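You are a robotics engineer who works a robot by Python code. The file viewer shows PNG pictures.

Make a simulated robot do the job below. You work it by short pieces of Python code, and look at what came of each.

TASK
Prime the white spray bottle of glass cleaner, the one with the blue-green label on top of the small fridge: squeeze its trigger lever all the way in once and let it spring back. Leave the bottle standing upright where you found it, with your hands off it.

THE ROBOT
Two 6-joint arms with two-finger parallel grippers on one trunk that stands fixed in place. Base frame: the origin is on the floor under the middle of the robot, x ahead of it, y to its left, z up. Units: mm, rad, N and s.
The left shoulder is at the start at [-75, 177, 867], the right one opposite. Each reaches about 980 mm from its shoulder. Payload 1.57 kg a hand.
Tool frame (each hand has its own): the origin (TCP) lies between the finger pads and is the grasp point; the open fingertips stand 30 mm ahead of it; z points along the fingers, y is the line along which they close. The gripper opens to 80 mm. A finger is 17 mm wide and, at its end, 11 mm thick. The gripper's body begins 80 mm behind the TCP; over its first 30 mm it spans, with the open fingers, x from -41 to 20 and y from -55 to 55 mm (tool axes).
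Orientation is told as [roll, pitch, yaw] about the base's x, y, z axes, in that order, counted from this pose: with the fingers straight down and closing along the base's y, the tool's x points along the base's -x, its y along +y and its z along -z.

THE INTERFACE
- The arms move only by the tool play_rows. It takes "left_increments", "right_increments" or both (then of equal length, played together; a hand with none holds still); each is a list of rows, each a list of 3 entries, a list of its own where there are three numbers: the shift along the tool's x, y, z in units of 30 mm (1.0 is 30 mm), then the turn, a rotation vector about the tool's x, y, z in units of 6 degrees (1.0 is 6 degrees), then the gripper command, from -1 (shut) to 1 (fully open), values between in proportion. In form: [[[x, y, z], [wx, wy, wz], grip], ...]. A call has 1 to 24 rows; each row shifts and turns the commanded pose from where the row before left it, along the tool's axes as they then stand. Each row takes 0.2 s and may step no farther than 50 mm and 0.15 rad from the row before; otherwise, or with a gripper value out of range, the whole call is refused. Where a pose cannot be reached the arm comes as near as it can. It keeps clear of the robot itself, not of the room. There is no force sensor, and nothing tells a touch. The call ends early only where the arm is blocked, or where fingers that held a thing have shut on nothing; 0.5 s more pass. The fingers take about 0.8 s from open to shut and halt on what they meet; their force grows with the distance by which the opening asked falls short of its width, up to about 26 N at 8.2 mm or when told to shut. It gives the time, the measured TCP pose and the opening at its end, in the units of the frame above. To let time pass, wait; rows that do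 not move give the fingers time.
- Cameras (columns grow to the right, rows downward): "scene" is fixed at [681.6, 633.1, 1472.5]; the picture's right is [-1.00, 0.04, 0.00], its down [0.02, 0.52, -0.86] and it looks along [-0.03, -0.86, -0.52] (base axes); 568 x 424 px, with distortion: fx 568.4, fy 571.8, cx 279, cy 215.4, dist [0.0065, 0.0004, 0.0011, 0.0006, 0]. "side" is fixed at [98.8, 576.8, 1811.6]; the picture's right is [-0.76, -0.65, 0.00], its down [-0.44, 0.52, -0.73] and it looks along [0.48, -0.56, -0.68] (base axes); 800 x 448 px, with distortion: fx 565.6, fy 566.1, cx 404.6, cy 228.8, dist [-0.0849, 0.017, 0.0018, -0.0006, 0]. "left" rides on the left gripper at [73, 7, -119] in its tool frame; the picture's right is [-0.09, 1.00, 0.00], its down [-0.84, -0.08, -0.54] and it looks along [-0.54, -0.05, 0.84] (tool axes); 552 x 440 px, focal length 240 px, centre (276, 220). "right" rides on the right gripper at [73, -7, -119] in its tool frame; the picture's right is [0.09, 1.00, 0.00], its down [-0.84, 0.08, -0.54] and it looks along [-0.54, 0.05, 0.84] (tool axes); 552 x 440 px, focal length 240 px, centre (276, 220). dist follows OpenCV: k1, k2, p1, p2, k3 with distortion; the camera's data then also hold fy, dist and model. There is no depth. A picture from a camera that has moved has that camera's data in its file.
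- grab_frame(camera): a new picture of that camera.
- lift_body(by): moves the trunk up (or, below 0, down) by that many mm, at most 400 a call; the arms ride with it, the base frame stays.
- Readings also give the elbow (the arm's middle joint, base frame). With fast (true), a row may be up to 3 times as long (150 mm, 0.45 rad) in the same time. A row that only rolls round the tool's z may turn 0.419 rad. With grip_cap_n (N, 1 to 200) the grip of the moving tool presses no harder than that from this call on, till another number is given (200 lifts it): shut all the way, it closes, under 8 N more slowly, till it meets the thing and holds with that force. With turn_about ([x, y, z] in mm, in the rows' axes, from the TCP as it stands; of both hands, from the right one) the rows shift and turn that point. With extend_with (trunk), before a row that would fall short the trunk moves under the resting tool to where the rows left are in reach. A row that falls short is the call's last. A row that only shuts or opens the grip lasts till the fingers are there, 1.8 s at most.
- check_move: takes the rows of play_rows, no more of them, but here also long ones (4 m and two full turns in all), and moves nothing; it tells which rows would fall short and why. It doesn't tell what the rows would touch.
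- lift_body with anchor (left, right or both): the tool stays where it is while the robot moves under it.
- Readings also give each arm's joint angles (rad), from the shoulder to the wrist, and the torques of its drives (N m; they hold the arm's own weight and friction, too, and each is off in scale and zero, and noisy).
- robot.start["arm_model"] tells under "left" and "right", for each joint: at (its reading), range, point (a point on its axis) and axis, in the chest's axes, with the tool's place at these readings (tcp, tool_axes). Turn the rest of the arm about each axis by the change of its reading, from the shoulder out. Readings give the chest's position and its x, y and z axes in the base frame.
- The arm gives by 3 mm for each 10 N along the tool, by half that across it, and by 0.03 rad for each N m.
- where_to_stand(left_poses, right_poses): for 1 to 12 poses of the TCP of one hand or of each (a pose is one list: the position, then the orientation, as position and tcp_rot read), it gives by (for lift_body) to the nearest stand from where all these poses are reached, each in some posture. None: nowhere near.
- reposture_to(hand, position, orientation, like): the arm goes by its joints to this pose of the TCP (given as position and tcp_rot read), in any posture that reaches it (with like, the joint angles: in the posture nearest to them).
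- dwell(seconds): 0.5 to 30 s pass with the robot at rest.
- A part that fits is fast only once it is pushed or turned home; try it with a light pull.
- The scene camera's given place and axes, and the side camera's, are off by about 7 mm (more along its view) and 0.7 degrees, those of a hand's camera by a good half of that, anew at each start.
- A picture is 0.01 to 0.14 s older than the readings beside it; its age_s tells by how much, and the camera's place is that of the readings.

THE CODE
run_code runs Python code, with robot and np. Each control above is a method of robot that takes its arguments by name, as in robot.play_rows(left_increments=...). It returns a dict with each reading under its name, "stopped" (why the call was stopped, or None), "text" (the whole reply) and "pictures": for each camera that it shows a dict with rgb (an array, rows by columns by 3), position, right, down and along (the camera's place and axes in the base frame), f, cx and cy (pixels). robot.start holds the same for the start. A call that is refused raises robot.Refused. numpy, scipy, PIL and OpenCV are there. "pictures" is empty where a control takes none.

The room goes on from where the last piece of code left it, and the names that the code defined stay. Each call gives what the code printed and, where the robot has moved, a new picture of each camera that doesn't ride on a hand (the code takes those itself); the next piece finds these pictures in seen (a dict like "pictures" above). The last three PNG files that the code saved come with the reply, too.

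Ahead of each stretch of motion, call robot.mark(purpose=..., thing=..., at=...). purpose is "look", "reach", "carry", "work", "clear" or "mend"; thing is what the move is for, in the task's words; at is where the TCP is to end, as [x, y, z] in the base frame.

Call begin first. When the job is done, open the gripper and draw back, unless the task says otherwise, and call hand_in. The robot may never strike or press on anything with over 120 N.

Request:
begin()

```text
The code runs in /workdir/runs/start0.
clock: 0.0
left_position: [446.7, 190.7, 1117.4]
left_tcp_rot: [0.002, -0.001, 0.0]
left_finger_gap: 79.9
left_joint angles: [0.033, 0.33, 0.0, 0.707, 0.005, 1.37, -0.033]
left_joint torques: [0.87, -16.72, 0.13, -9.05, 0.0, -0.09, 0.08]
left_elbow: [100.6, 178.3, 1160.5]
right_position: [436.3, -207.7, 1080.1]
right_tcp_rot: [0.0, 0.001, 0.0]
right_finger_gap: 79.9
right_joint angles: [0.075, 0.176, 0.0, 0.937, 0.016, 1.372, -0.077]
right_joint torques: [0.19, -15.17, 0.18, -8.86, 0.02, 0.06, 0.06]
right_elbow: [49.8, -182.1, 1187.5]
trunk travel left (down, up): [-148.0, 180.0]
chest position: [-104.2, 0.8, 873.8]
chest axes: [[0.98, -0.0004, -0.1988], [0.0004, 1.0, 0.0], [0.1988, -0.0001, 0.98]]
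at 0 s; pictures: scene, side
```

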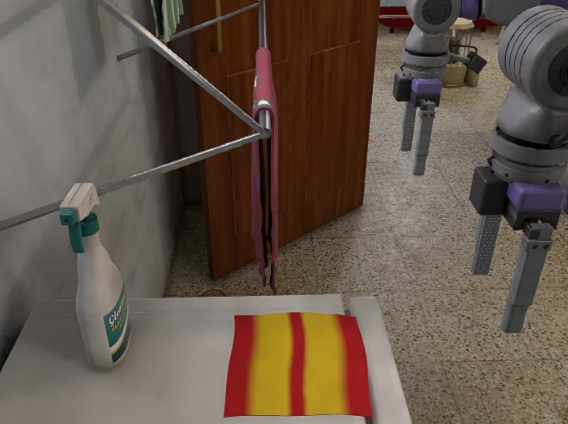

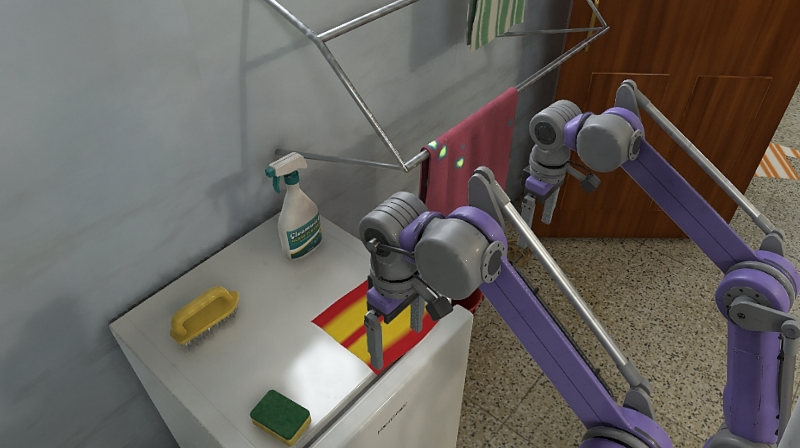

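```python
import cv2, json
from PIL import Image
s=robot.start
print({k:v for k,v in s.items() if k not in('pictures','text')})
P=s['pictures']
for k,v in P.items(): print(k,{a:b for a,b in v.items() if a!='rgb'})
def crop(p,box,sc,name):
    im=Image.fromarray(p['rgb']).crop(box); im=im.resize((im.width*sc,im.height*sc),Image.BICUBIC); im.save(name)
crop(P['scene'],(30,160,170,380),5,'a.png')
crop(P['side'],(240,135,350,275),7,'b.png')
fl=robot.grab_frame(camera='left'); fr=robot.grab_frame(camera='right')
Image.fromarray(np.hstack([fl['pictures']['left']['rgb'],fr['pictures']['right']['rgb']])).save('c.png')
print({a:b for a,b in fl['pictures']['left'].items() if a!='rgb'})
```

```text
{'stopped': None, 'clock': 0.0, 'left_position': [446.7, 190.7, 1117.4], 'left_tcp_rot': [0.002, -0.001, 0.0], 'left_finger_gap': 79.9, 'left_joint angles': [0.033, 0.33, 0.0, 0.707, 0.005, 1.37, -0.033], 'left_joint torques': [0.87, -16.72, 0.13, -9.05, 0.0, -0.09, 0.08], 'left_elbow': [100.6, 178.3, 1160.5], 'right_position': [436.3, -207.7, 1080.1], 'right_tcp_rot': [0.0, 0.001, 0.0], 'right_finger_gap': 79.9, 'right_joint angles': [0.075, 0.176, 0.0, 0.937, 0.016, 1.372, -0.077], 'right_joint torques': [0.19, -15.17, 0.18, -8.86, 0.02, 0.06, 0.06], 'right_elbow': [49.8, -182.1, 1187.5], 'trunk travel left (down, up)': [-148.0, 180.0], 'chest position': [-104.2, 0.8, 873.8], 'chest axes': [[0.98, -0.0004, -0.1988], [0.0004, 1.0, 0.0], [0.1988, -0.0001, 0.98]], 'arm_model': {'left': {'at': [0.03316, 0.33057, 0.0, 0.70738, 0.00454, 1.36939, -0.03299], 'range': [[-2.25147, 2.25147], [-0.90757, 1.46608], [0.0, 0.0], [0.48869, 2.9147], [-2.86234, 2.86234], [-2.00713, 2.00713], [-3.00197, 3.00197]], 'point': [[30.0, 176.6, -161.9], [30.0, 176.6, 0.0], [63.4, 177.7, 97.4], [141.4, 180.3, 324.6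], [347.1, 187.1, 565.4], [447.1, 190.4, 565.4], [460.1, 190.5, 501.7]], 'axis': [[0.0, 0.0, 1.0], [0.0, 0.0, 0.0], [0.0, 0.0, 0.0], [0.0, 0.0, 0.0], [-0.9995, -0.0331, 0.0], [-0.0331, 0.9994, -0.0046], [-0.2001, -0.0021, 0.9798]], 'slides': [False, False, False, False, False, False, False], 'tcp': [491.1, 190.9, 349.8], 'tool_axes': [[-0.9798, -0.0004, -0.2001], [-0.0008, 1.0, 0.002], [0.2001, 0.0021, -0.9798]]}, 'right': {'at': [0.07522, 0.1768, 0.0, 0.93689, 0.01536, 1.37096, -0.07645], 'range': [[-2.25147, 2.25147], [-0.90757, 1.46608], [0.0, 0.0], [0.48869, 2.9147], [-2.86234, 2.86234], [-2.00713, 2.00713], [-3.00197, 3.00197]], 'point': [[30.0, -176.6, -161.9], [30.0, -176.6, 0.0], [48.1, -177.9, 101.4], [90.2, -181.1, 337.9], [344.7, -200.3, 525.5], [444.4, -207.8, 525.5], [457.3, -207.8, 461.8]], 'axis': [[0.0, 0.0, -1.0], [0.0, 0.0, 0.0], [0.0, 0.0, 0.0], [0.0, 0.0, 0.0], [0.9972, -0.0752, 0.0], [0.0752, 0.9971, 0.0153], [0.1991, 0.0001, -0.98]], 'slides': [False, False, False, False, False, False, False], 'tcp': [488.2, -207.8, 309.9], 'tool_axes': [[-0.98, 0.0004, -0.1991], [0.0003, 1.0, 0.0001], [0.1991, 0.0001, -0.98]]}}}
scene {'position': array([ 681.6,  633.1, 1472.5]), 'right': array([-0.9993,  0.0361,  0.    ]), 'down': array([ 0.0186,  0.5158, -0.8565]), 'along': array([-0.0309, -0.856 , -0.5161]), 'f': 568.4, 'cx': 279.0, 'cy': 215.4, 'fy': 571.8, 'dist': array([0.0065, 0.0004, 0.0011, 0.0006, 0.    ]), 'model': 'radial', 'age_s': 0.031}
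right {'position': array([ 361.6, -215.1, 1196.4]), 'right': array([-9.220e-02,  9.957e-01, -7.000e-04]), 'down': array([0.8373, 0.0779, 0.5411]), 'along': array([ 0.5388,  0.0493, -0.841 ]), 'f': 239.5, 'cx': 276.0, 'cy': 220.0, 'age_s': 0.029}
left {'position': array([ 372.7,  197.6, 1236.7]), 'right': array([9.270e-02, 9.956e-01, 1.000e-04]), 'down': array([ 0.8358, -0.0778,  0.5435]), 'along': array([ 0.5412, -0.0502, -0.8394]), 'f': 239.5, 'cx': 276.0, 'cy': 220.0, 'age_s': 0.022}
side {'position': array([  98.8,  576.8, 1811.6]), 'right': array([-0.761 , -0.6487,  0.    ]), 'down': array([-0.4405,  0.5167, -0.7342]), 'along': array([ 0.4763, -0.5587, -0.6789]), 'f': 565.6, 'cx': 404.6, 'cy': 228.8, 'fy': 566.1, 'dist': array([-0.0849,  0.017 ,  0.0018, -0.0006,  0.    ]), 'model': 'radial', 'age_s': 0.051}
{'position': array([ 372.7,  197.6, 1236.7]), 'right': array([9.270e-02, 9.956e-01, 1.000e-04]), 'down': array([ 0.8358, -0.0778,  0.5435]), 'along': array([ 0.5412, -0.0502, -0.8394]), 'f': 239.5, 'cx': 276.0, 'cy': 220.0, 'age_s': 0.022}
at 0 s; pictures: a.png, b.png, c.png
```

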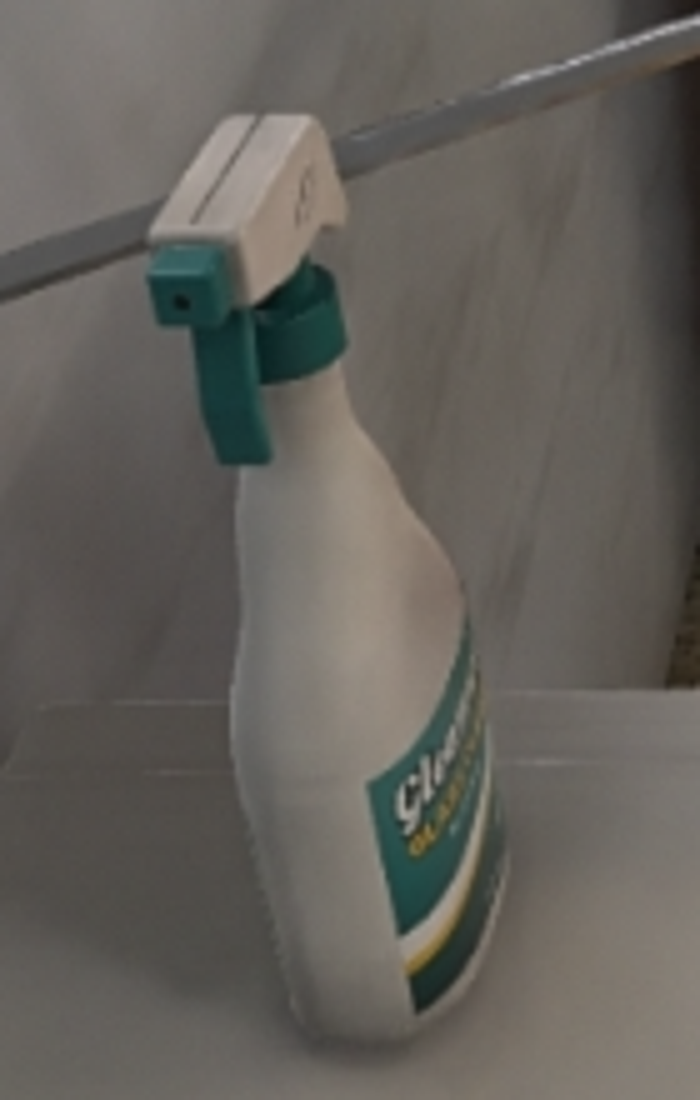

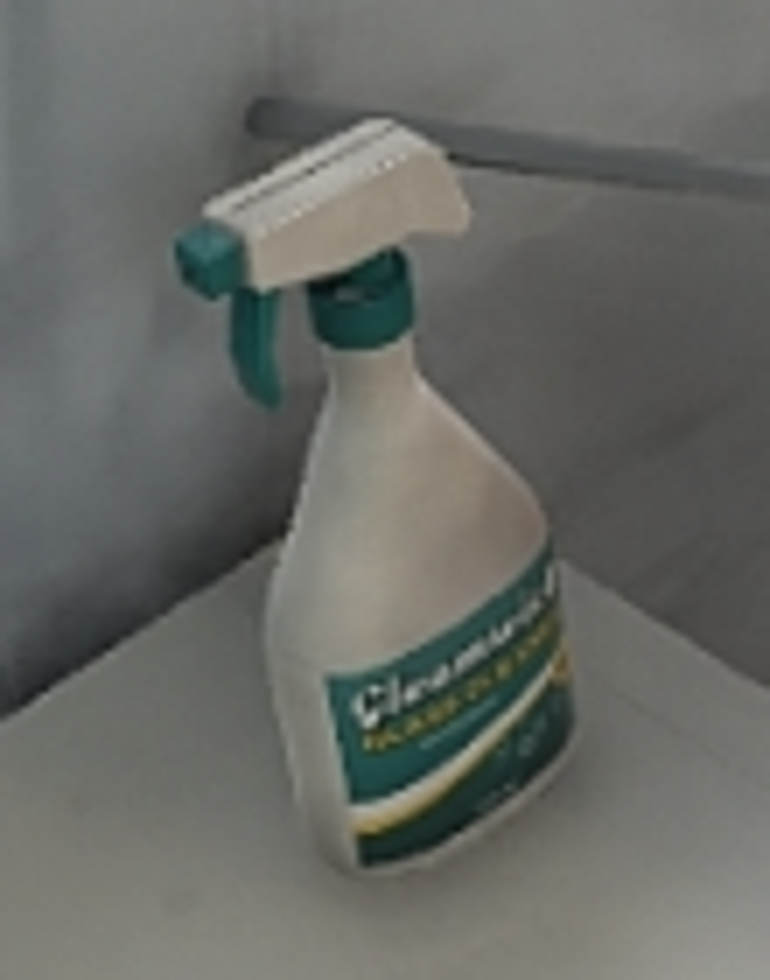

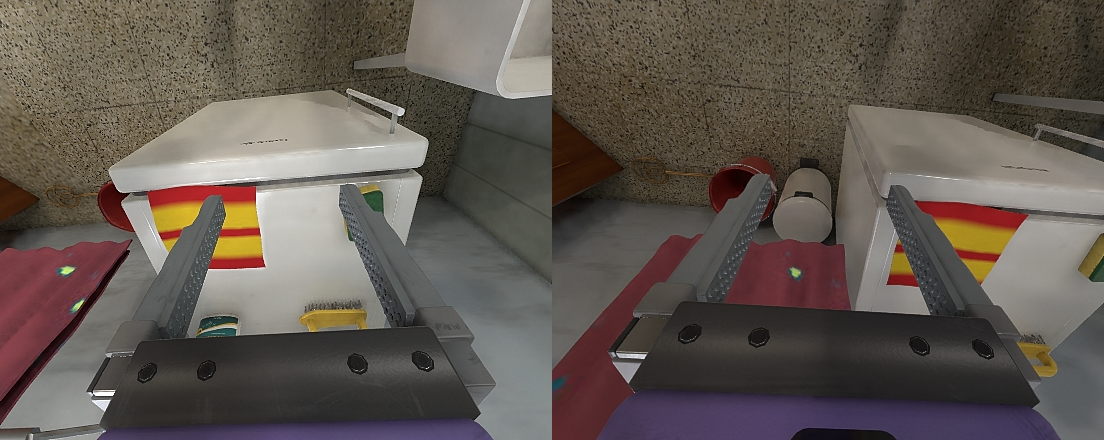

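```python
def ray(p,u,v):
    K=np.array([[p['f'],0,p['cx']],[0,p.get('fy',p['f']),p['cy']],[0,0,1.]])
    d=np.array(p.get('dist',np.zeros(5)),float)
    x,y=cv2.undistortPoints(np.array([[[u,v]]],float),K,d)[0,0]
    r=x*np.array(p['right'])+y*np.array(p['down'])+np.array(p['along'])
    return np.array(p['position'],float),r/np.linalg.norm(r)
def proj(p,X):
    X=np.atleast_2d(np.array(X,float))
    R=np.array([p['right'],p['down'],p['along']])
    c=(X-p['position'])@R.T
    K=np.array([[p['f'],0,p['cx']],[0,p.get('fy',p['f']),p['cy']],[0,0,1.]])
    return cv2.projectPoints(c,np.zeros(3),np.zeros(3),K,np.array(p.get('dist',np.zeros(5)),float))[0][:,0]
def tri(*rs):
    A=np.zeros((3,3));b=np.zeros(3)
    for o,d in rs:
        M=np.eye(3)-np.outer(d,d);A+=M;b+=M@o
    X=np.linalg.solve(A,b)
    return X,[np.linalg.norm(np.cross(X-o,d)) for o,d in rs]
def sc(u,v): return ray(P['scene'],30+(u+.5)/5-.5,160+(v+.5)/5-.5)
def sd(u,v): return ray(P['side'],240+(u+.5)/7-.5,135+(v+.5)/7-.5)
np.set_printoptions(precision=1,suppress=True)
for n,a,b in [('nozzle',(180,301),(188,268)),('trigtip',(245,463),(270,405)),('topback',(265,117),(385,122)),('topfront',(192,228),(222,213)),('rearcorner',(346,226),(468,232)),('frontlow',(246,306),(255,290)),('labelTL',(368,781),(326,674)),('labelBL',(416,1016),(358,868)),('collar',(298,335),(361,305))]:
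    print(n,*tri(sc(*a),sd(*b)))
for n,a,b in [('rackcorner',(267,133),(406,168)),('cloth1',(235,315),(368,281)),('cloth2',(224,416),(312,321)),('fridgecorner',(34,301),(292,205))]:
    print(n,*tri(ray(P['scene'],*a),ray(P['side'],*b)))
crop(P['scene'],(0,0,568,424),2,'a.png')
crop(P['side'],(0,0,800,448),2,'b.png')
```

```text
nozzle [ 907.4   61.5 1123.7] [np.float64(3.8656966150765), np.float64(3.8656966150763106)]
trigtip [ 907.4   42.6 1063.1] [np.float64(5.658079538207748), np.float64(5.65807953820766)]
topback [ 906.8  -15.3 1132.4] [np.float64(2.593339757055999), np.float64(2.5933397570559786)]
topfront [ 906.7   47.1 1135.2] [np.float64(3.5279624777974394), np.float64(3.5279624777976584)]
rearcorner [ 896.5  -32.3 1089. ] [np.float64(4.2477250182087225), np.float64(4.247725018208971)]
frontlow [ 897.8   46.7 1112.4] [np.float64(4.437823614386274), np.float64(4.4378236143863194)]
labelTL [890.5  51.5 967.9] [np.float64(5.095737473286979), np.float64(5.095737473287197)]
labelBL [889.9  53.5 883.6] [np.float64(5.875774621212852), np.float64(5.875774621212704)]
collar [ 901.1    8.  1081.1] [np.float64(3.3275910174496572), np.float64(3.327591017449879)]
rackcorner [ 669.7  -95.9 1161.1] [np.float64(4.256383408107297), np.float64(4.256383408107379)]
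cloth1 [715.7 -21.  886.9] [np.float64(17.40169706407954), np.float64(17.401697064079347)]
cloth2 [732.3 134.3 863.8] [np.float64(6.540454338720411), np.float64(6.54045433872043)]
fridgecorner [1037.9  -77.8  884.9] [np.float64(10.66170419872396), np.float64(10.66170419872412)]
at 0 s; pictures: a.png, b.png
```

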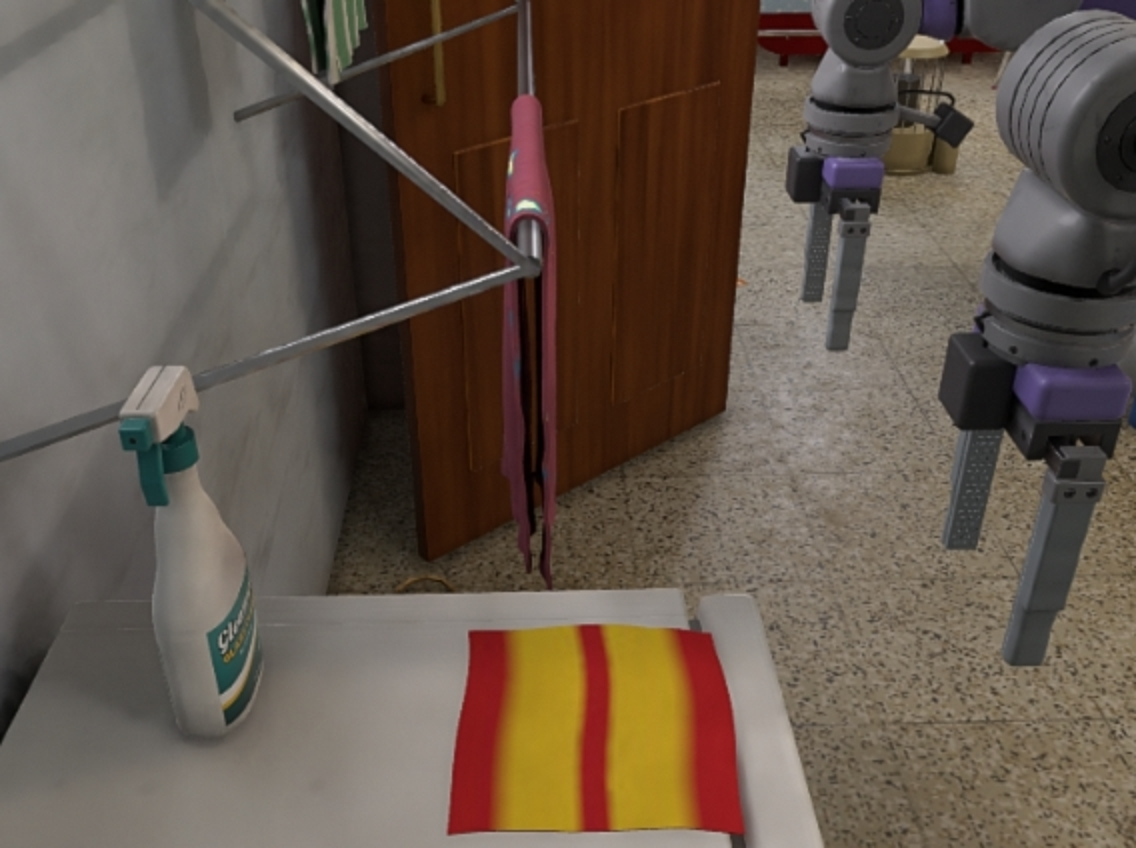

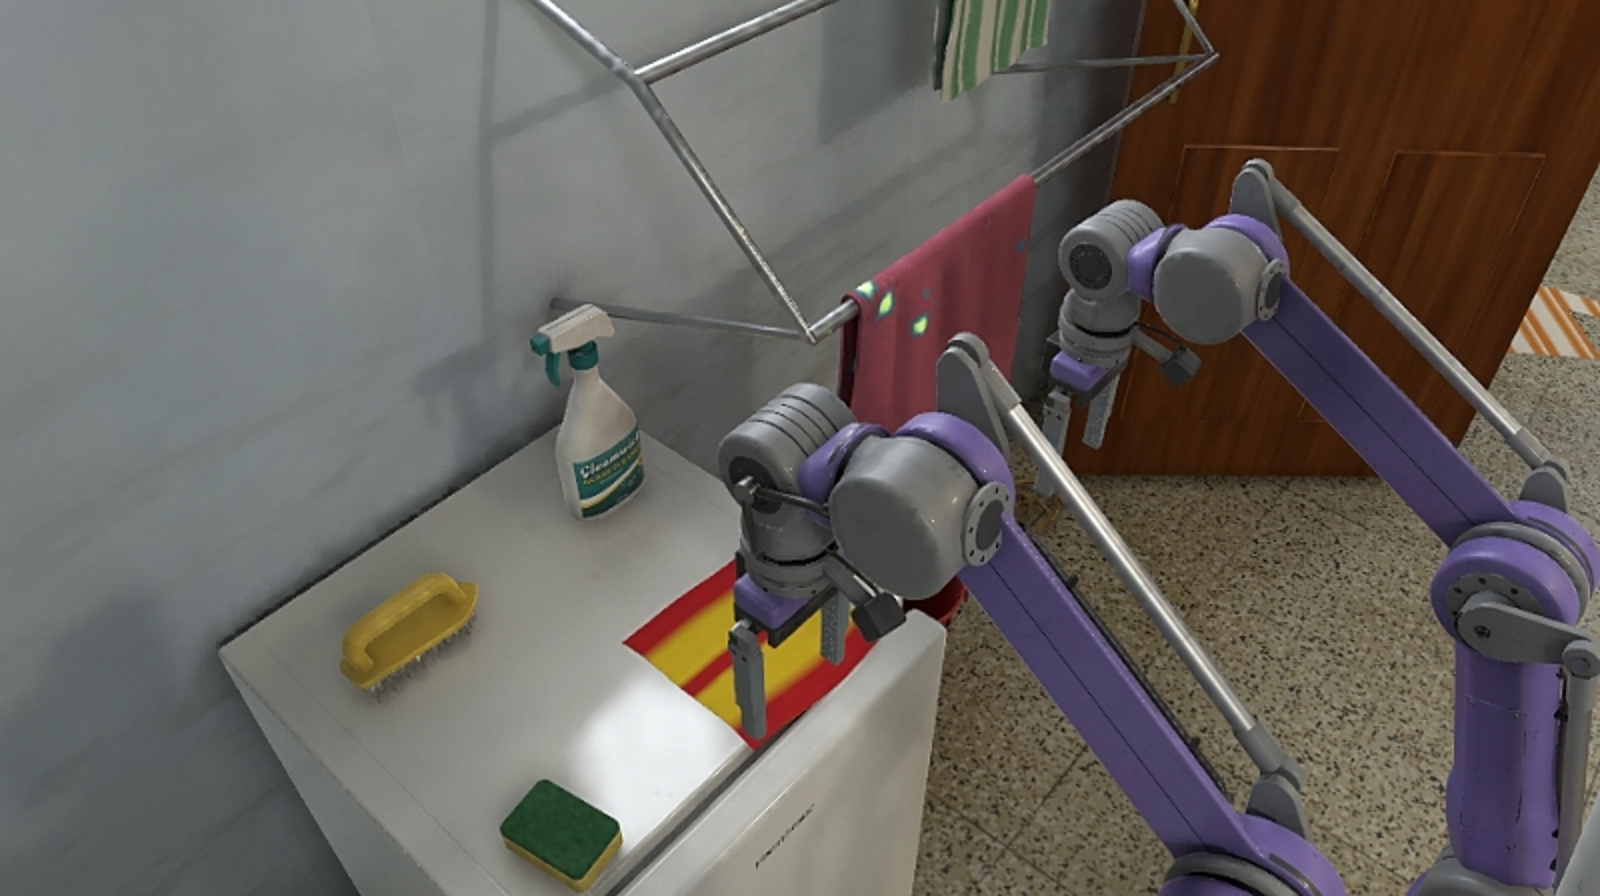

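```python
from scipy.spatial.transform import Rotation as Rot, Slerp
np.set_printoptions(precision=3,suppress=True)
R0=np.diag([-1.,1,-1])
def Rof(rpy): return Rot.from_euler('xyz',rpy).as_matrix()@R0
def rpyof(R): return Rot.from_matrix(R@R0.T).as_euler('xyz')
for pit in (-90,-80,-70):
  for x in (880,895,910):
    r=robot.where_to_stand(left_poses=[[x,20,1070,0,np.radians(pit),0],[x-120,20,1070,0,np.radians(pit),0]])
    print(pit,x,r['text'])
print(Rof([0,-np.pi/2,0]))
```

```text
-90 880 by: None
-90 895 by: None
-90 910 by: None
-80 880 by: None
-80 895 by: None
-80 910 by: None
-70 880 by: None
-70 895 by: None
-70 910 by: None
[[-0.  0.  1.]
 [ 0.  1.  0.]
 [-1.  0. -0.]]
at 0 s; pictures: scene, side
```

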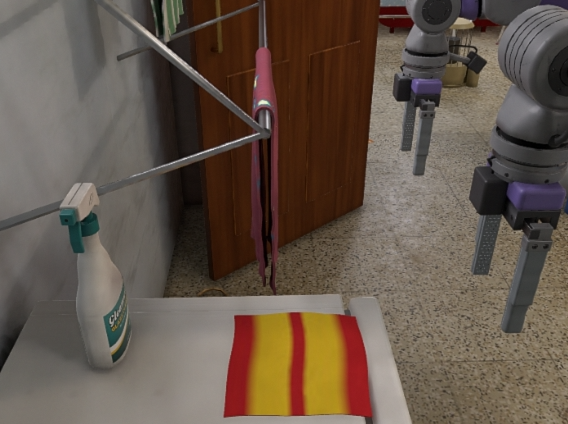

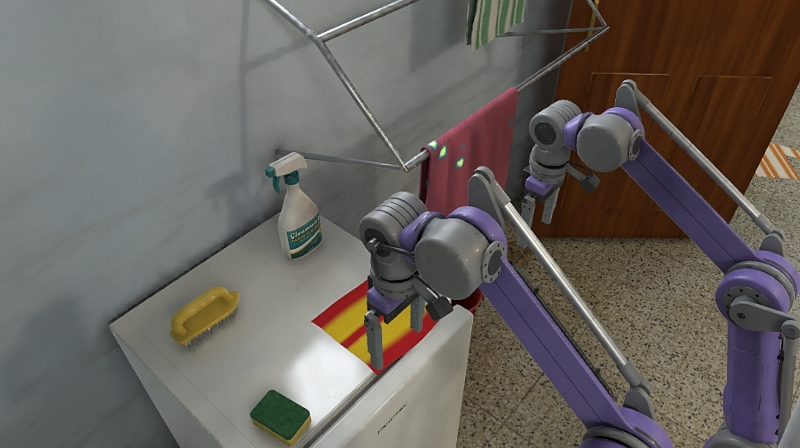

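```python
def wts(p,rpy,hand='left'):
    r=robot.where_to_stand(**{hand+'_poses':[list(map(float,p))+list(map(float,rpy))]})
    return r.get('by')
r=robot.where_to_stand(left_poses=[[446.7,190.7,1117,0,0,0]]);print(r)
for pit in (-105,-90,-70,-50):
  print(pit,[(x,wts([x,20,1070],[0,np.radians(pit),0])) for x in (650,700,760,800,840,870,890,910)])
```

```text
{'stopped': None, 'text': 'by: 100.0', 'by': 100.0, 'pictures': {}}
-105 [(650, 0.0), (700, 0.0), (760, 100.0), (800, 100.0), (840, 100.0), (870, None), (890, None), (910, None)]
-90 [(650, 0.0), (700, 0.0), (760, 100.0), (800, 100.0), (840, 100.0), (870, None), (890, None), (910, None)]
-70 [(650, 0.0), (700, 100.0), (760, 100.0), (800, 100.0), (840, None), (870, None), (890, None), (910, None)]
-50 [(650, 100.0), (700, 100.0), (760, 100.0), (800, None), (840, None), (870, None), (890, None), (910, None)]
at 0 s; pictures: scene, side
```

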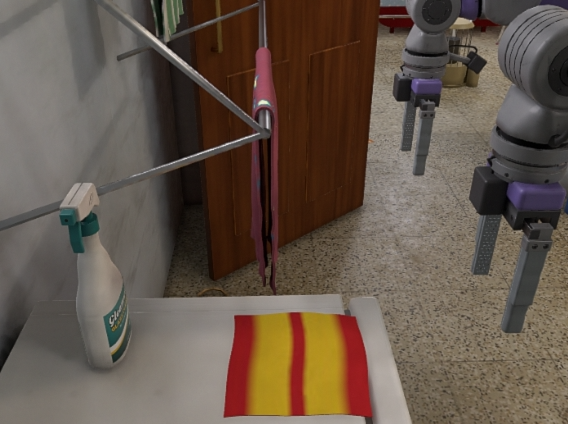

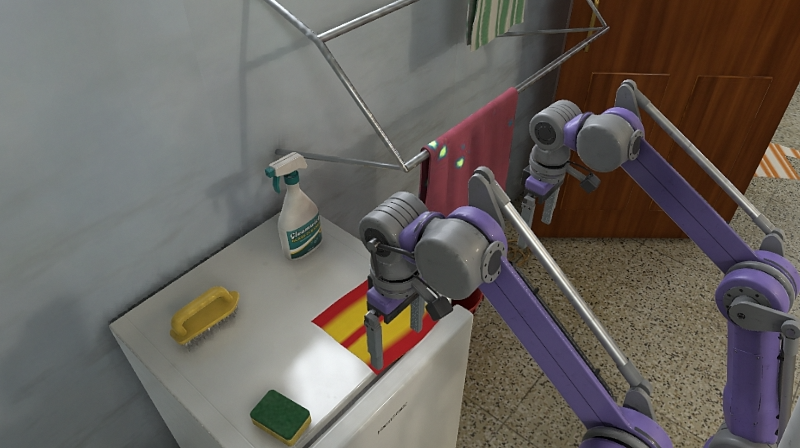

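```python
def pose(r,h='left'): return np.array(r[h+'_position'],float),Rof(r[h+'_tcp_rot'])
def rows_from(p0,Ra,wps):
    rows=[];p=np.array(p0,float);R=Ra
    for q,Rq,g in wps:
        rows.append([list(map(float,R.T@(np.array(q)-p)/30)),list(map(float,np.degrees(Rot.from_matrix(R.T@Rq).as_rotvec())/6)),float(g)])
        p=np.array(q,float);R=Rq
    return rows
pL,RL=pose(s)
for x,yaw in [(840,0),(860,0),(880,0),(890,0),(900,0),(880,-9),(890,-9),(900,-9),(915,-9)]:
    r=robot.check_move(left_increments=rows_from(pL,RL,[([x,20,1070],Rof([0,-np.pi/2,np.radians(yaw)]),1)]))
    print(x,yaw,r['text'])
print(r.keys())
```

```text
840 0 every row is in reach
860 0 left hand would fall short: row 1 (row 1: the arm is stretched; short by 21.0 mm and 0.07 rad; the last pose is in reach with the trunk moved by 150.0 mm; with extend_with the robot looks for a place from which the rows are in reach)
880 0 left hand would fall short: row 1 (row 1: the arm is stretched; short by 53.0 mm and 0.175 rad; the last pose is in reach with the trunk moved by 100.0 mm; with extend_with the robot looks for a place from which the rows are in reach)
890 0 left hand would fall short: row 1 (row 1: the arm is stretched; short by 73.0 mm and 0.227 rad; the last pose is in reach with the trunk moved by 150.0 mm; with extend_with the robot looks for a place from which the rows are in reach)
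900 0 left hand would fall short: row 1 (row 1: the arm is stretched; short by 90.0 mm and 0.279 rad; the last pose is in reach with the trunk moved by 150.0 mm; with extend_with the robot looks for a place from which the rows are in reach)
880 -9 left hand would fall short: row 1 (row 1: the arm is stretched; short by 62.0 mm and 0.209 rad; the last pose is in reach with the trunk moved by 100.0 mm; with extend_with the robot looks for a place from which the rows are in reach)
890 -9 left hand would fall short: row 1 (row 1: the arm is stretched; short by 67.0 mm and 0.209 rad; the last pose is in reach with the trunk moved by 100.0 mm; with extend_with the robot looks for a place from which the rows are in reach)
900 -9 left hand would fall short: row 1 (row 1: the arm is stretched; short by 86.0 mm and 0.262 rad; the last pose is in reach with the trunk moved by 150.0 mm; with extend_with the robot looks for a place from which the rows are in reach)
915 -9 left hand would fall short: row 1 (row 1: the arm is stretched; short by 121.0 mm and 0.367 rad; the last pose is in reach with the trunk moved by 150.0 mm; with extend_with the robot looks for a place from which the rows are in reach)
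dict_keys(['stopped', 'text', 'left hand would fall short', 'pictures'])
at 0 s; pictures: scene, side
```

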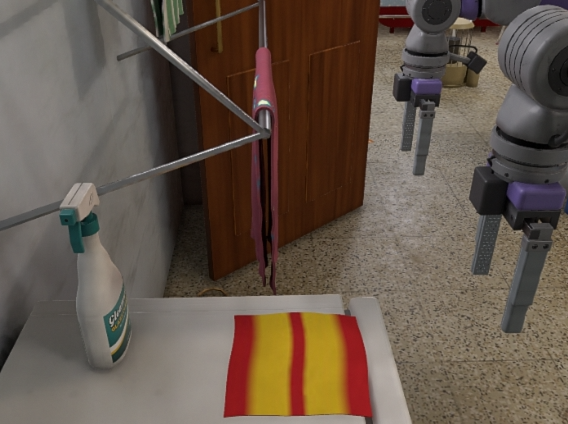

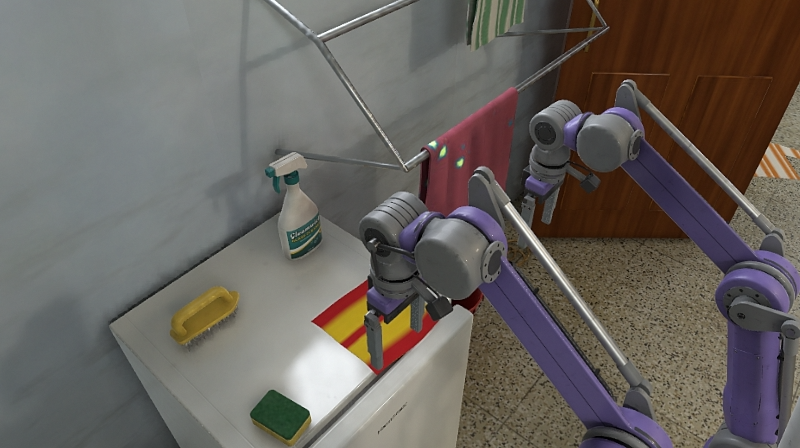

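```python
for x,yaw,pit in [(910,0,-90),(920,0,-90),(930,0,-90),(945,0,-90),(900,0,-80),(910,0,-80),(900,0,-70)]:
    r=robot.check_move(left_increments=rows_from(pL,RL,[([x,20,1070],Rof([0,np.radians(pit),np.radians(yaw)]),1)]))
    print(x,yaw,pit,r['text'])
def overlay(p,pts,box,scl,name):
    im=np.array(Image.fromarray(p['rgb']).crop(box).resize(((box[2]-box[0])*scl,(box[3]-box[1])*scl),Image.BICUBIC))
    for u,v in proj(p,pts):
        cv2.circle(im,(int(round((u-box[0]+.5)*scl-.5)),int(round((v-box[1]+.5)*scl-.5))),2,(255,0,0),-1)
    Image.fromarray(im).save(name)
def tips(r,h):
    p,R=pose(r,h);g=r[h+'_finger_gap']/2
    return [p+R@np.array([a,sg*(g+b),30]) for a in(-8.5,8.5) for b in (0,11) for sg in(-1,1)]
T=tips(s,'left')+tips(s,'right')
overlay(P['scene'],T,(380,110,568,350),4,'a.png')
overlay(P['side'],T,(340,180,580,390),4,'b.png')
```

```text
910 0 -90 left hand would fall short: row 1 (row 1: the arm is stretched; short by 116.0 mm and 0.367 rad; the last pose is in reach with the trunk moved by 150.0 mm; with extend_with the robot looks for a place from which the rows are in reach)
920 0 -90 left hand would fall short: row 1 (row 1: the arm is stretched; short by 139.0 mm and 0.419 rad; no clear posture reaches the last pose from here; with extend_with the robot looks for a place from which the rows are in reach)
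930 0 -90 left hand would fall short: row 1 (row 1: the arm is stretched; short by 183.0 mm and 0.576 rad; no clear posture reaches the last pose from here; with extend_with the robot looks for a place from which the rows are in reach)
945 0 -90 left hand would fall short: row 1 (row 1: the arm is stretched; short by 241.0 mm and 0.716 rad; no clear posture reaches the last pose from here; with extend_with the robot looks for a place from which the rows are in reach)
900 0 -80 left hand would fall short: row 1 (row 1: the arm can't take that pose from this posture; short by 245.0 mm and 0.698 rad; the last pose is in reach with the trunk moved by 150.0 mm; with extend_with the robot looks for a place from which the rows are in reach)
910 0 -80 left hand would fall short: row 1 (row 1: the arm can't take that pose from this posture; short by 302.0 mm and 0.838 rad; the last pose is in reach with the trunk moved by 150.0 mm; with extend_with the robot looks for a place from which the rows are in reach)
900 0 -70 left hand would fall short: row 1 (row 1: the arm can't take that pose from this posture; short by 401.0 mm and 1.012 rad; no clear posture reaches the last pose from here; with extend_with the robot looks for a place from which the rows are in reach)
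at 0 s; pictures: scene, side, a.png, b.png
```

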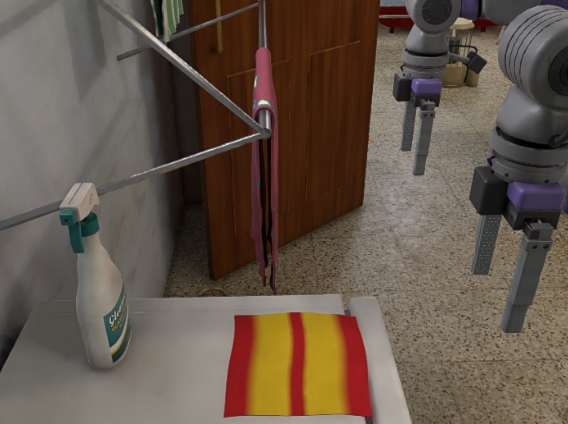

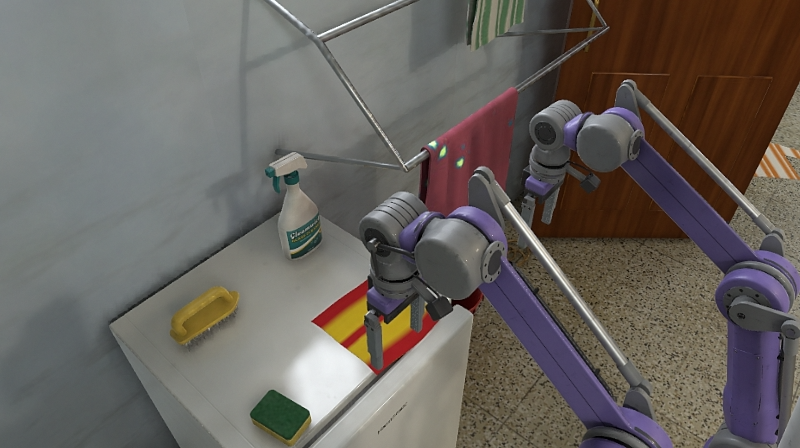

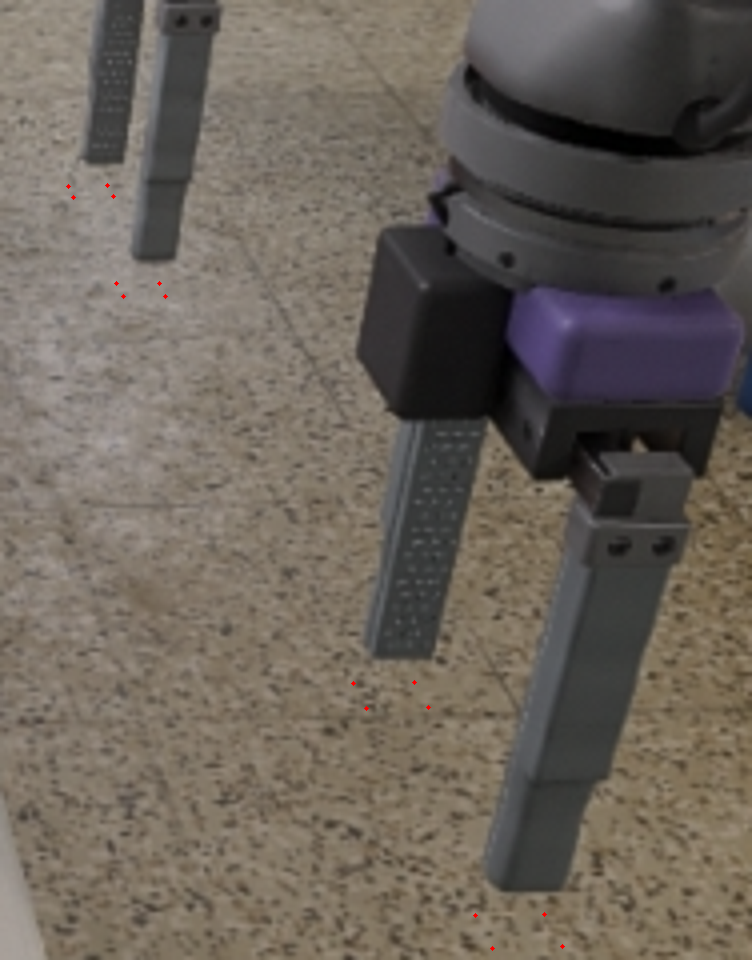

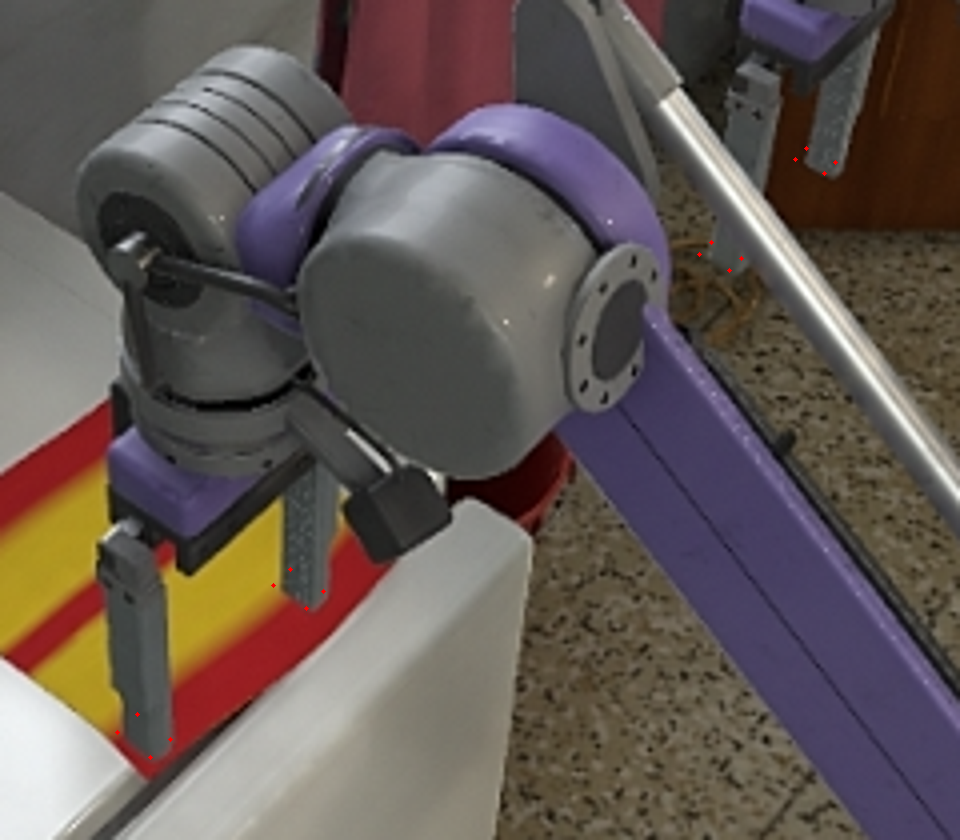

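```python
from scipy.optimize import least_squares
def unc(box,scl,u,v): return np.array([box[0]+(u+.5)/scl-.5,box[1]+(v+.5)/scl-.5])
pR,RR=pose(s,'right')
def tp(p,R,x,y,z=30): return p+R@np.array([x,y,z])
known=[('scene',tp(pL,RL,0,50),unc((380,110),4,533,891)),('scene',tp(pL,RL,0,-40),unc((380,110),4,403,659)),
('scene',tp(pR,RR,0,50),unc((380,110),4,155,259)),('scene',tp(pR,RR,0,-40),unc((380,110),4,104,163)),
('side',tp(pL,RL,8.5,45),unc((340,180),4,164,754)),('side',tp(pL,RL,8.5,-45),unc((340,180),4,320,604)),
('side',tp(pR,RR,8.5,45),unc((340,180),4,741,268)),('side',tp(pR,RR,8.5,-45),unc((340,180),4,838,172))]
common={}
for n,a,b in [('nozzle',(180,301),(188,268)),('trigtip',(245,463),(270,405)),('topback',(265,117),(385,122)),('topfront',(192,228),(222,213)),('rearcorner',(346,226),(468,232)),('frontlow',(246,306),(255,290)),('labelTL',(368,781),(326,674)),('labelBL',(416,1016),(358,868))]:
    common[n]=(unc((30,160),5,*a),unc((240,135),7,*b))
common['rack']=(np.array([267,133.]),np.array([406,168.]))
common['cloth2']=(np.array([224,416.]),np.array([311.5,321.]))
def adj(p,x):
    q=dict(p);Rr=Rot.from_rotvec(x[:3]).as_matrix()
    for k in('right','down','along'): q[k]=Rr@np.array(p[k])
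    q['position']=np.array(p['position'])+x[3:];return q
names=list(common)
X0=np.array([tri(ray(P['scene'],*common[n][0]),ray(P['side'],*common[n][1]))[0] for n in names])
def res(x):
    C={'scene':adj(P['scene'],x[:6]),'side':adj(P['side'],x[6:12])};X=x[12:].reshape(-1,3)
    r=[x[:3]/.009,x[3:6]/6,x[6:9]/.009,x[9:12]/6]
    for c,Y,uv in known: r.append((proj(C[c],Y)[0]-uv)/1.)
    for n,Y in zip(names,X):
        r.append((proj(C['scene'],Y)[0]-common[n][0])/1.);r.append((proj(C['side'],Y)[0]-common[n][1])/1.)
    return np.concatenate(r)
o=least_squares(res,np.r_[np.zeros(12),X0.ravel()],x_scale='jac')
print(o.x[:12],o.fun[12:])
cal={'scene':o.x[:6],'side':o.x[6:12]}
B=dict(zip(names,o.x[12:].reshape(-1,3)))
for n in B: print(n,B[n])
```

```text
[ 0.008 -0.004  0.003  1.292  8.317 -3.226 -0.    -0.002  0.002  2.389
 -2.149 -2.921] [-0.319 -0.069  0.58   0.424 -0.208  0.054 -0.031 -0.095  0.276 -0.2
 -0.318  0.294  0.297 -0.238 -0.471 -0.094 -0.017 -0.027  0.011  0.054
  0.278  0.454 -0.142 -0.885 -0.307 -0.484  0.219  0.923 -0.077 -0.123
  0.055  0.245 -0.006 -0.01   0.004  0.019  0.083  0.134 -0.052 -0.263
 -0.008 -0.013  0.002  0.025  0.035  0.062 -0.001 -0.116 -0.132 -0.216
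  0.056  0.348  0.043  0.082  0.019 -0.152]
nozzle [ 921.335   53.977 1108.914]
trigtip [ 922.162   34.357 1047.141]
topback [ 920.072  -23.629 1117.65 ]
topfront [ 920.349   39.448 1120.694]
rearcorner [ 910.116  -40.992 1073.589]
frontlow [ 911.585   38.976 1097.643]
labelTL [904.754  44.397 949.371]
labelBL [904.517  46.695 863.107]
rack [ 676.79  -101.978 1149.417]
cloth2 [741.478 133.045 848.443]
at 0 s; pictures: none, as the robot has not moved
```

```python
robot.mark(purpose='reach',thing='white spray bottle of glass cleaner',at=[447,191,1117])
r=robot.lift_body(by=165,anchor='left');print(r['text']);cur=r
```

```text
clock: 3.2
left_position: [445.7, 190.5, 1117.0]
left_tcp_rot: [0.002, -0.001, 0.0]
left_finger_gap: 79.9
left_joint angles: [0.031, 0.087, 0.0, 1.553, 0.0, 1.475, -0.031]
left_joint torques: [0.43, -11.73, 0.35, -11.14, -0.03, -0.15, 0.14]
left_elbow: [32.9, 178.4, 1371.5]
right_position: [436.3, -207.3, 1243.1]
right_tcp_rot: [0.0, 0.001, 0.0]
right_finger_gap: 79.9
right_joint angles: [0.073, 0.11, 0.0, 1.141, 0.007, 1.477, -0.073]
right_joint torques: [0.3, -12.15, -0.11, -9.33, 0.05, -0.07, 0.07]
right_elbow: [36.0, -179.8, 1368.3]
trunk travel left (down, up): [-313.0, 15.0]
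chest position: [-61.1, -0.8, 1036.8]
chest axes: [[0.9955, 0.0, -0.0952], [0.0, 1.0, 0.0], [0.0952, 0.0, 0.9955]]
at 3 s; pictures: scene, side
```

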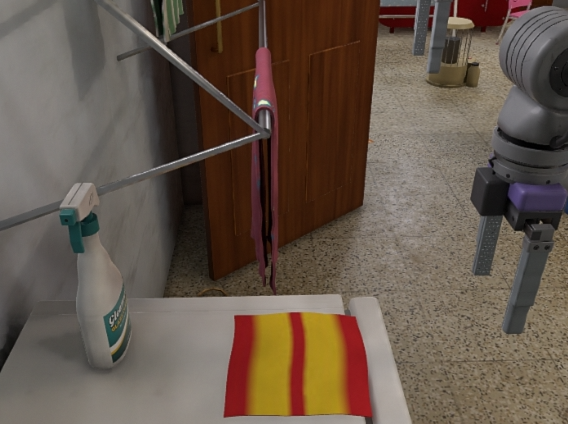

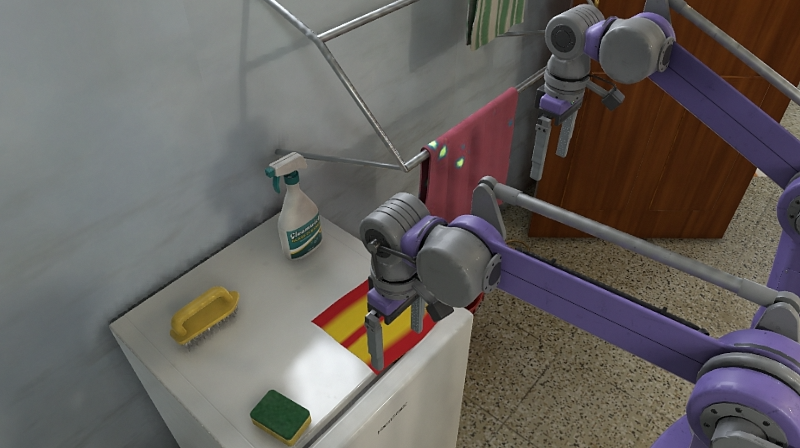

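```python
def rv(a): return Rot.from_rotvec(a).as_matrix()
def FK(q,r,full=False):
    C=np.array(r['chest axes']).T;c=np.array(r['chest position'])
    q1,q2,q4,q5,q6,q7=q
    R1=rv([0,0,q1]);S=np.array([30,176.6,0])
    E=S+R1@np.array([np.sin(q2),0,np.cos(q2)])*343.2
    W=E+R1@np.array([np.sin(q4),0,np.cos(q4)])*316.8
    W2=W+R1@np.array([100,0,0])
    R=R1@rv([-q5,0,0])@rv([0,q6,0])@rv([-q7,0,0])@np.array([[0,0,1],[0,1,0],[-1,0,0.]])
    T=W2+R[:,2]*220
    if full: return [c+C@v for v in(S,E,W,W2,T)]
    return c+C@T,C@R
def qof(r): a=r['left_joint angles'];return np.array([a[0],a[1],a[3],a[4],a[5],a[6]])
def IK(p,R,r,q0):
    def f(q):
        a,b=FK(q,r);return np.r_[a-p,300*Rot.from_matrix(b@R.T).as_rotvec()]
    o=least_squares(f,q0);return o.x,np.linalg.norm(o.fun)
print(FK(qof(cur),cur))
for yaw in (0,-5,-10,-12):
  for pit in (-90,-80):
    for x in (780,860,905,915):
        print(yaw,pit,x,*IK(np.array([x,12,1058]),Rof([0,np.radians(pit),np.radians(yaw)]),cur,[-.2,1,2,0.5 if pit==-90 else -.5,-.2 if pit==-90 else .2,0]))
```

```text
(array([ 446.288,  190.294, 1117.418]), array([[-1.   ,  0.   ,  0.   ],
       [ 0.   ,  1.   ,  0.003],
       [-0.   ,  0.003, -1.   ]]))
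0 -90 780 [-0.272  0.77   2.123  1.229 -0.288 -1.242] 8.488241450888636e-14
0 -90 860 [-0.241  0.984  1.899  1.19  -0.259 -1.202] 5.741986055557177e-13
0 -90 905 [-0.227  1.166  1.707  1.168 -0.245 -1.179] 1.8782827568709256e-12
0 -90 915 [-0.224  1.226  1.643  1.163 -0.243 -1.174] 3.2289161996565276e-13
0 -80 780 [-0.273  0.714  2.032 -1.284  0.284  1.295] 3.647557890795101e-12
0 -80 860 [-0.241  0.943  1.811 -1.25   0.254  1.26 ] 1.1196551822031995e-13
0 -80 905 [-0.227  1.144  1.608 -1.231  0.24   1.24 ] 4.172777253794541e-14
0 -80 915 [-0.224  1.219  1.529 -1.227  0.237  1.236] 1.1844256849796312e-13
-5 -90 780 [-0.242  0.76   2.132  1.015 -0.181 -1.03 ] 2.2937653976786e-13
-5 -90 860 [-0.214  0.972  1.91   0.922 -0.158 -0.936] 1.2956636945499138e-13
-5 -90 905 [-0.201  1.148  1.725  0.869 -0.147 -0.882] 1.713415849878155e-14
-5 -90 915 [-0.198  1.204  1.665  0.857 -0.145 -0.87 ] 5.290647898301366e-14
-5 -80 780 [-0.242  0.703  2.04  -1.097  0.175  1.094] 4.107004113657599e-13
-5 -80 860 [-0.214  0.93   1.822 -1.012  0.151  1.009] 1.941964561074945e-13
-5 -80 905 [-0.201  1.124  1.627 -0.963  0.14   0.959] 2.568787989783636e-13
-5 -80 915 [-0.198  1.191  1.557 -0.952  0.137  0.948] 1.1766457173555056e-13
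-10 -90 780 [-0.21   0.755  2.135  0.352 -0.1   -0.37 ] 2.288573455674995e-13
-10 -90 860 [-0.186  0.967  1.914  0.108 -0.094 -0.125] 1.702428190535025e-11
-10 -90 905 [-0.174  1.142  1.73  -0.013 -0.094 -0.004] 2.8781859604204305e-14
-10 -90 915 [-0.172  1.197  1.671 -0.037 -0.094  0.021] 1.1703889519567792e-12
-10 -80 780 [-0.211  0.698  2.043 -0.445  0.089  0.43 ] 1.1761312775599445e-13
-10 -80 860 [-0.186  0.925  1.826 -0.172  0.082  0.156] 3.16413514964167e-11
-10 -80 905 [-0.175  1.117  1.633 -0.032  0.081  0.015] 1.1608384614223665e-12
-10 -80 915 [-0.173  1.183  1.565 -0.003  0.081 -0.014] 1.1657658169560765e-13
-12 -90 780 [-0.197  0.754  2.135 -0.14  -0.094  0.121] 3.4209303630240383e-13
-12 -90 860 [-0.174  0.967  1.914 -0.368 -0.1    0.35 ] 1.7133025219324166e-13
-12 -90 905 [-0.164  1.143  1.729 -0.464 -0.104  0.446] 1.3831204419225152e-13
-12 -90 915 [-0.161  1.198  1.67  -0.483 -0.105  0.465] 1.187995329535258e-13
-12 -80 780 [-0.198  0.697  2.043  0.104  0.082 -0.124] 1.920480527311052e-12
-12 -80 860 [-0.175  0.925  1.826  0.37   0.087 -0.391] 8.046918476294453e-13
-12 -80 905 [-0.165  1.118  1.631  0.479  0.092 -0.501] 5.150356573969073e-13
-12 -80 915 [-0.162  1.184  1.563  0.5    0.093 -0.522] 3.4100865869890966e-13
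at 3 s; pictures: none, as the robot has not moved
```

```python
def ss(t): t=np.clip(t,0,1);return t*t*(3-2*t)
p0,Ra=pose(cur)
G=np.array([820,12,1058.]);Rg=Rof([0,-np.pi/2,0])
N=22;sl=Slerp([0,1],Rot.from_matrix([Ra,Rg]))
wps=[];q=qof(cur)
for i in range(1,N+1):
    t=i/N
    p=p0+(G-p0)*np.array([ss(t),ss(t/.8),ss(t/.95)])
    R=sl(ss(t/.95)).as_matrix();wps.append((p,R,1))
    q,e=IK(p,R,cur,q);J=FK(q,cur,True)
    print(i,p.round(),q,round(e,2),J[2].round(),J[3].round())
rows=rows_from(p0,Ra,wps)
print(robot.check_move(left_increments=rows+[[[0,0,45/30],[0,0,0],1]]*2)['text'])
```

```text
1 [ 448.  189. 1117.] [ 0.028  0.085  1.556  0.001  1.464 -0.028] 0.0 [ 346.  186. 1346.] [ 445.  188. 1337.]
2 [ 454.  184. 1115.] [ 0.018  0.085  1.56   0.     1.434 -0.018] 0.0 [ 346.  182. 1345.] [ 445.  184. 1335.]
3 [ 465.  177. 1114.] [ 0.001  0.085  1.568 -0.002  1.387 -0.001] 0.0 [ 346.  176. 1342.] [ 445.  176. 1333.]
4 [ 478.  167. 1111.] [-0.021  0.086  1.58  -0.007  1.324  0.022] 0.0 [ 346.  169. 1338.] [ 445.  167. 1329.]
5 [ 495.  155. 1108.] [-0.046  0.089  1.599 -0.017  1.248  0.049] 0.0 [ 346.  160. 1332.] [ 445.  155. 1323.]
6 [ 514.  142. 1105.] [-0.075  0.097  1.624 -0.034  1.162  0.082] 0.0 [ 347.  150. 1324.] [ 446.  142. 1314.]
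7 [ 535.  128. 1102.] [-0.106  0.11   1.658 -0.06   1.067  0.121] 0.0 [ 348.  138. 1313.] [ 447.  128. 1303.]
8 [ 558.  113. 1098.] [-0.137  0.131  1.699 -0.097  0.967  0.167] 0.0 [ 351.  127. 1299.] [ 450.  113. 1289.]
9 [ 582.   98. 1094.] [-0.168  0.161  1.747 -0.147  0.864  0.222] 0.0 [ 356.  115. 1282.] [ 454.   98. 1272.]
10 [ 607.   83. 1089.] [-0.196  0.201  1.8   -0.212  0.761  0.287] 0.0 [ 362.  102. 1262.] [ 460.   83. 1253.]
11 [ 633.   68. 1085.] [-0.221  0.253  1.855 -0.295  0.661  0.366] 0.0 [ 371.   90. 1240.] [ 468.   68. 1231.]
12 [ 658.   55. 1081.] [-0.242  0.316  1.909 -0.401  0.566  0.465] 0.0 [ 382.   79. 1217.] [ 478.   55. 1207.]
13 [ 683.   42. 1077.] [-0.259  0.387  1.959 -0.536  0.48   0.589] 0.0 [ 394.   68. 1192.] [ 491.   42. 1183.]
14 [ 708.   31. 1073.] [-0.27   0.463  2.    -0.704  0.405  0.746] 0.0 [ 409.   58. 1168.] [ 505.   31. 1159.]
15 [ 730.   23. 1069.] [-0.277  0.542  2.03  -0.911  0.346  0.94 ] 0.0 [ 425.   50. 1145.] [ 521.   22. 1135.]
16 [ 752.   16. 1066.] [-0.279  0.619  2.049 -1.149  0.304  1.166] 0.0 [ 441.   44. 1123.] [ 537.   16. 1114.]
17 [ 771.   13. 1063.] [-0.276  0.69   2.058 -1.396  0.28   1.402] 0.0 [ 457.   40. 1104.] [ 553.   13. 1095.]
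18 [ 787.   12. 1061.] [-0.27   0.753  2.058 -1.62   0.27   1.618] 0.0 [ 472.   39. 1088.] [ 568.   12. 1079.]
19 [ 801.   12. 1059.] [-0.264  0.804  2.051 -1.793  0.27   1.785] 0.0 [ 485.   38. 1077.] [ 581.   12. 1067.]
20 [ 811.   12. 1058.] [-0.259  0.842  2.04  -1.898  0.273  1.887] 0.0 [ 495.   38. 1069.] [ 591.   12. 1060.]
21 [ 818.   12. 1058.] [-0.257  0.862  2.027 -1.931  0.274  1.919] 0.0 [ 501.   37. 1067.] [ 598.   12. 1058.]
22 [ 820.   12. 1058.] [-0.256  0.868  2.021 -1.932  0.273  1.92 ] 0.0 [ 504.   37. 1067.] [ 600.   12. 1058.]
every row is in reach
at 3 s; pictures: scene, side
```

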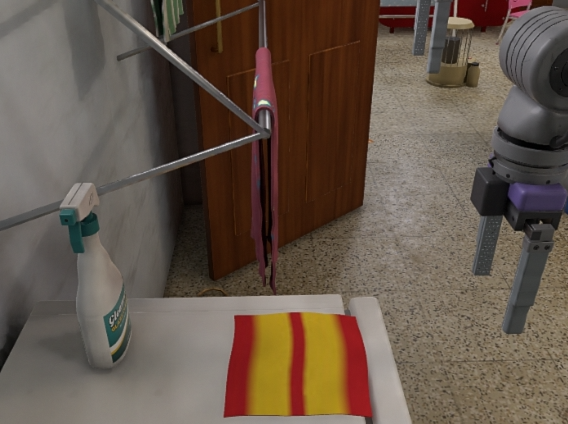

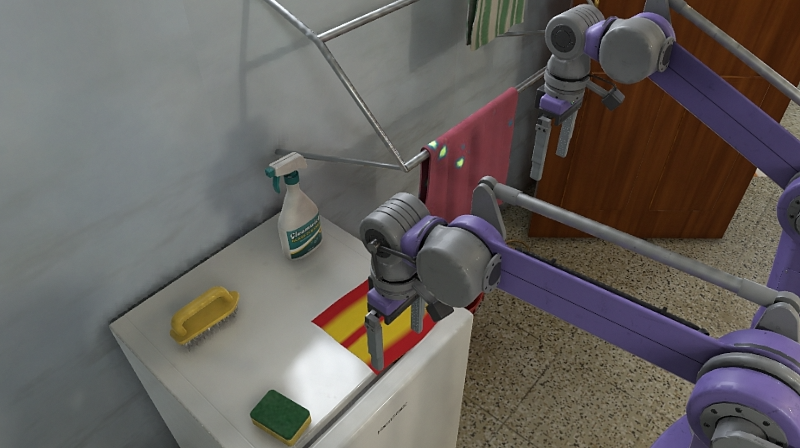

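```python
robot.mark(purpose='reach',thing='trigger lever of the white spray bottle',at=G.tolist())
cur=robot.play_rows(left_increments=rows);print(cur['text'])
H1=robot.grab_frame(camera='left')['pictures']['left'];r1=cur
crop(H1,(0,0,552,440),2,'a.png')
```

```text
clock: 7.9
left_position: [819.4, 12.0, 1059.7]
left_tcp_rot: [-0.322, -1.568, 0.323]
left_finger_gap: 79.9
left_joint angles: [-0.257, 0.866, 0.0, 2.012, -1.925, 0.272, 1.913]
left_joint torques: [-0.21, -24.67, 0.12, -11.19, -0.21, 0.37, 0.1]
left_elbow: [241.8, 109.2, 1232.0]
right_position: [436.0, -208.8, 1244.5]
right_tcp_rot: [0.0, 0.001, 0.0]
right_finger_gap: 79.9
right_joint angles: [0.073, 0.11, 0.0, 1.141, 0.007, 1.475, -0.073]
right_joint torques: [0.29, -12.39, -0.17, -9.22, 0.04, 0.13, 0.05]
right_elbow: [36.0, -179.8, 1368.3]
left joints allow a turn about the tool's z of: [4.887, -1.047]
trunk travel left (down, up): [-313.0, 15.0]
chest position: [-61.3, 0.1, 1036.4]
chest axes: [[0.9954, 0.0, -0.0957], [0.0, 1.0, 0.0], [0.0957, 0.0, 0.9954]]
at 8 s; pictures: scene, side, a.png
```

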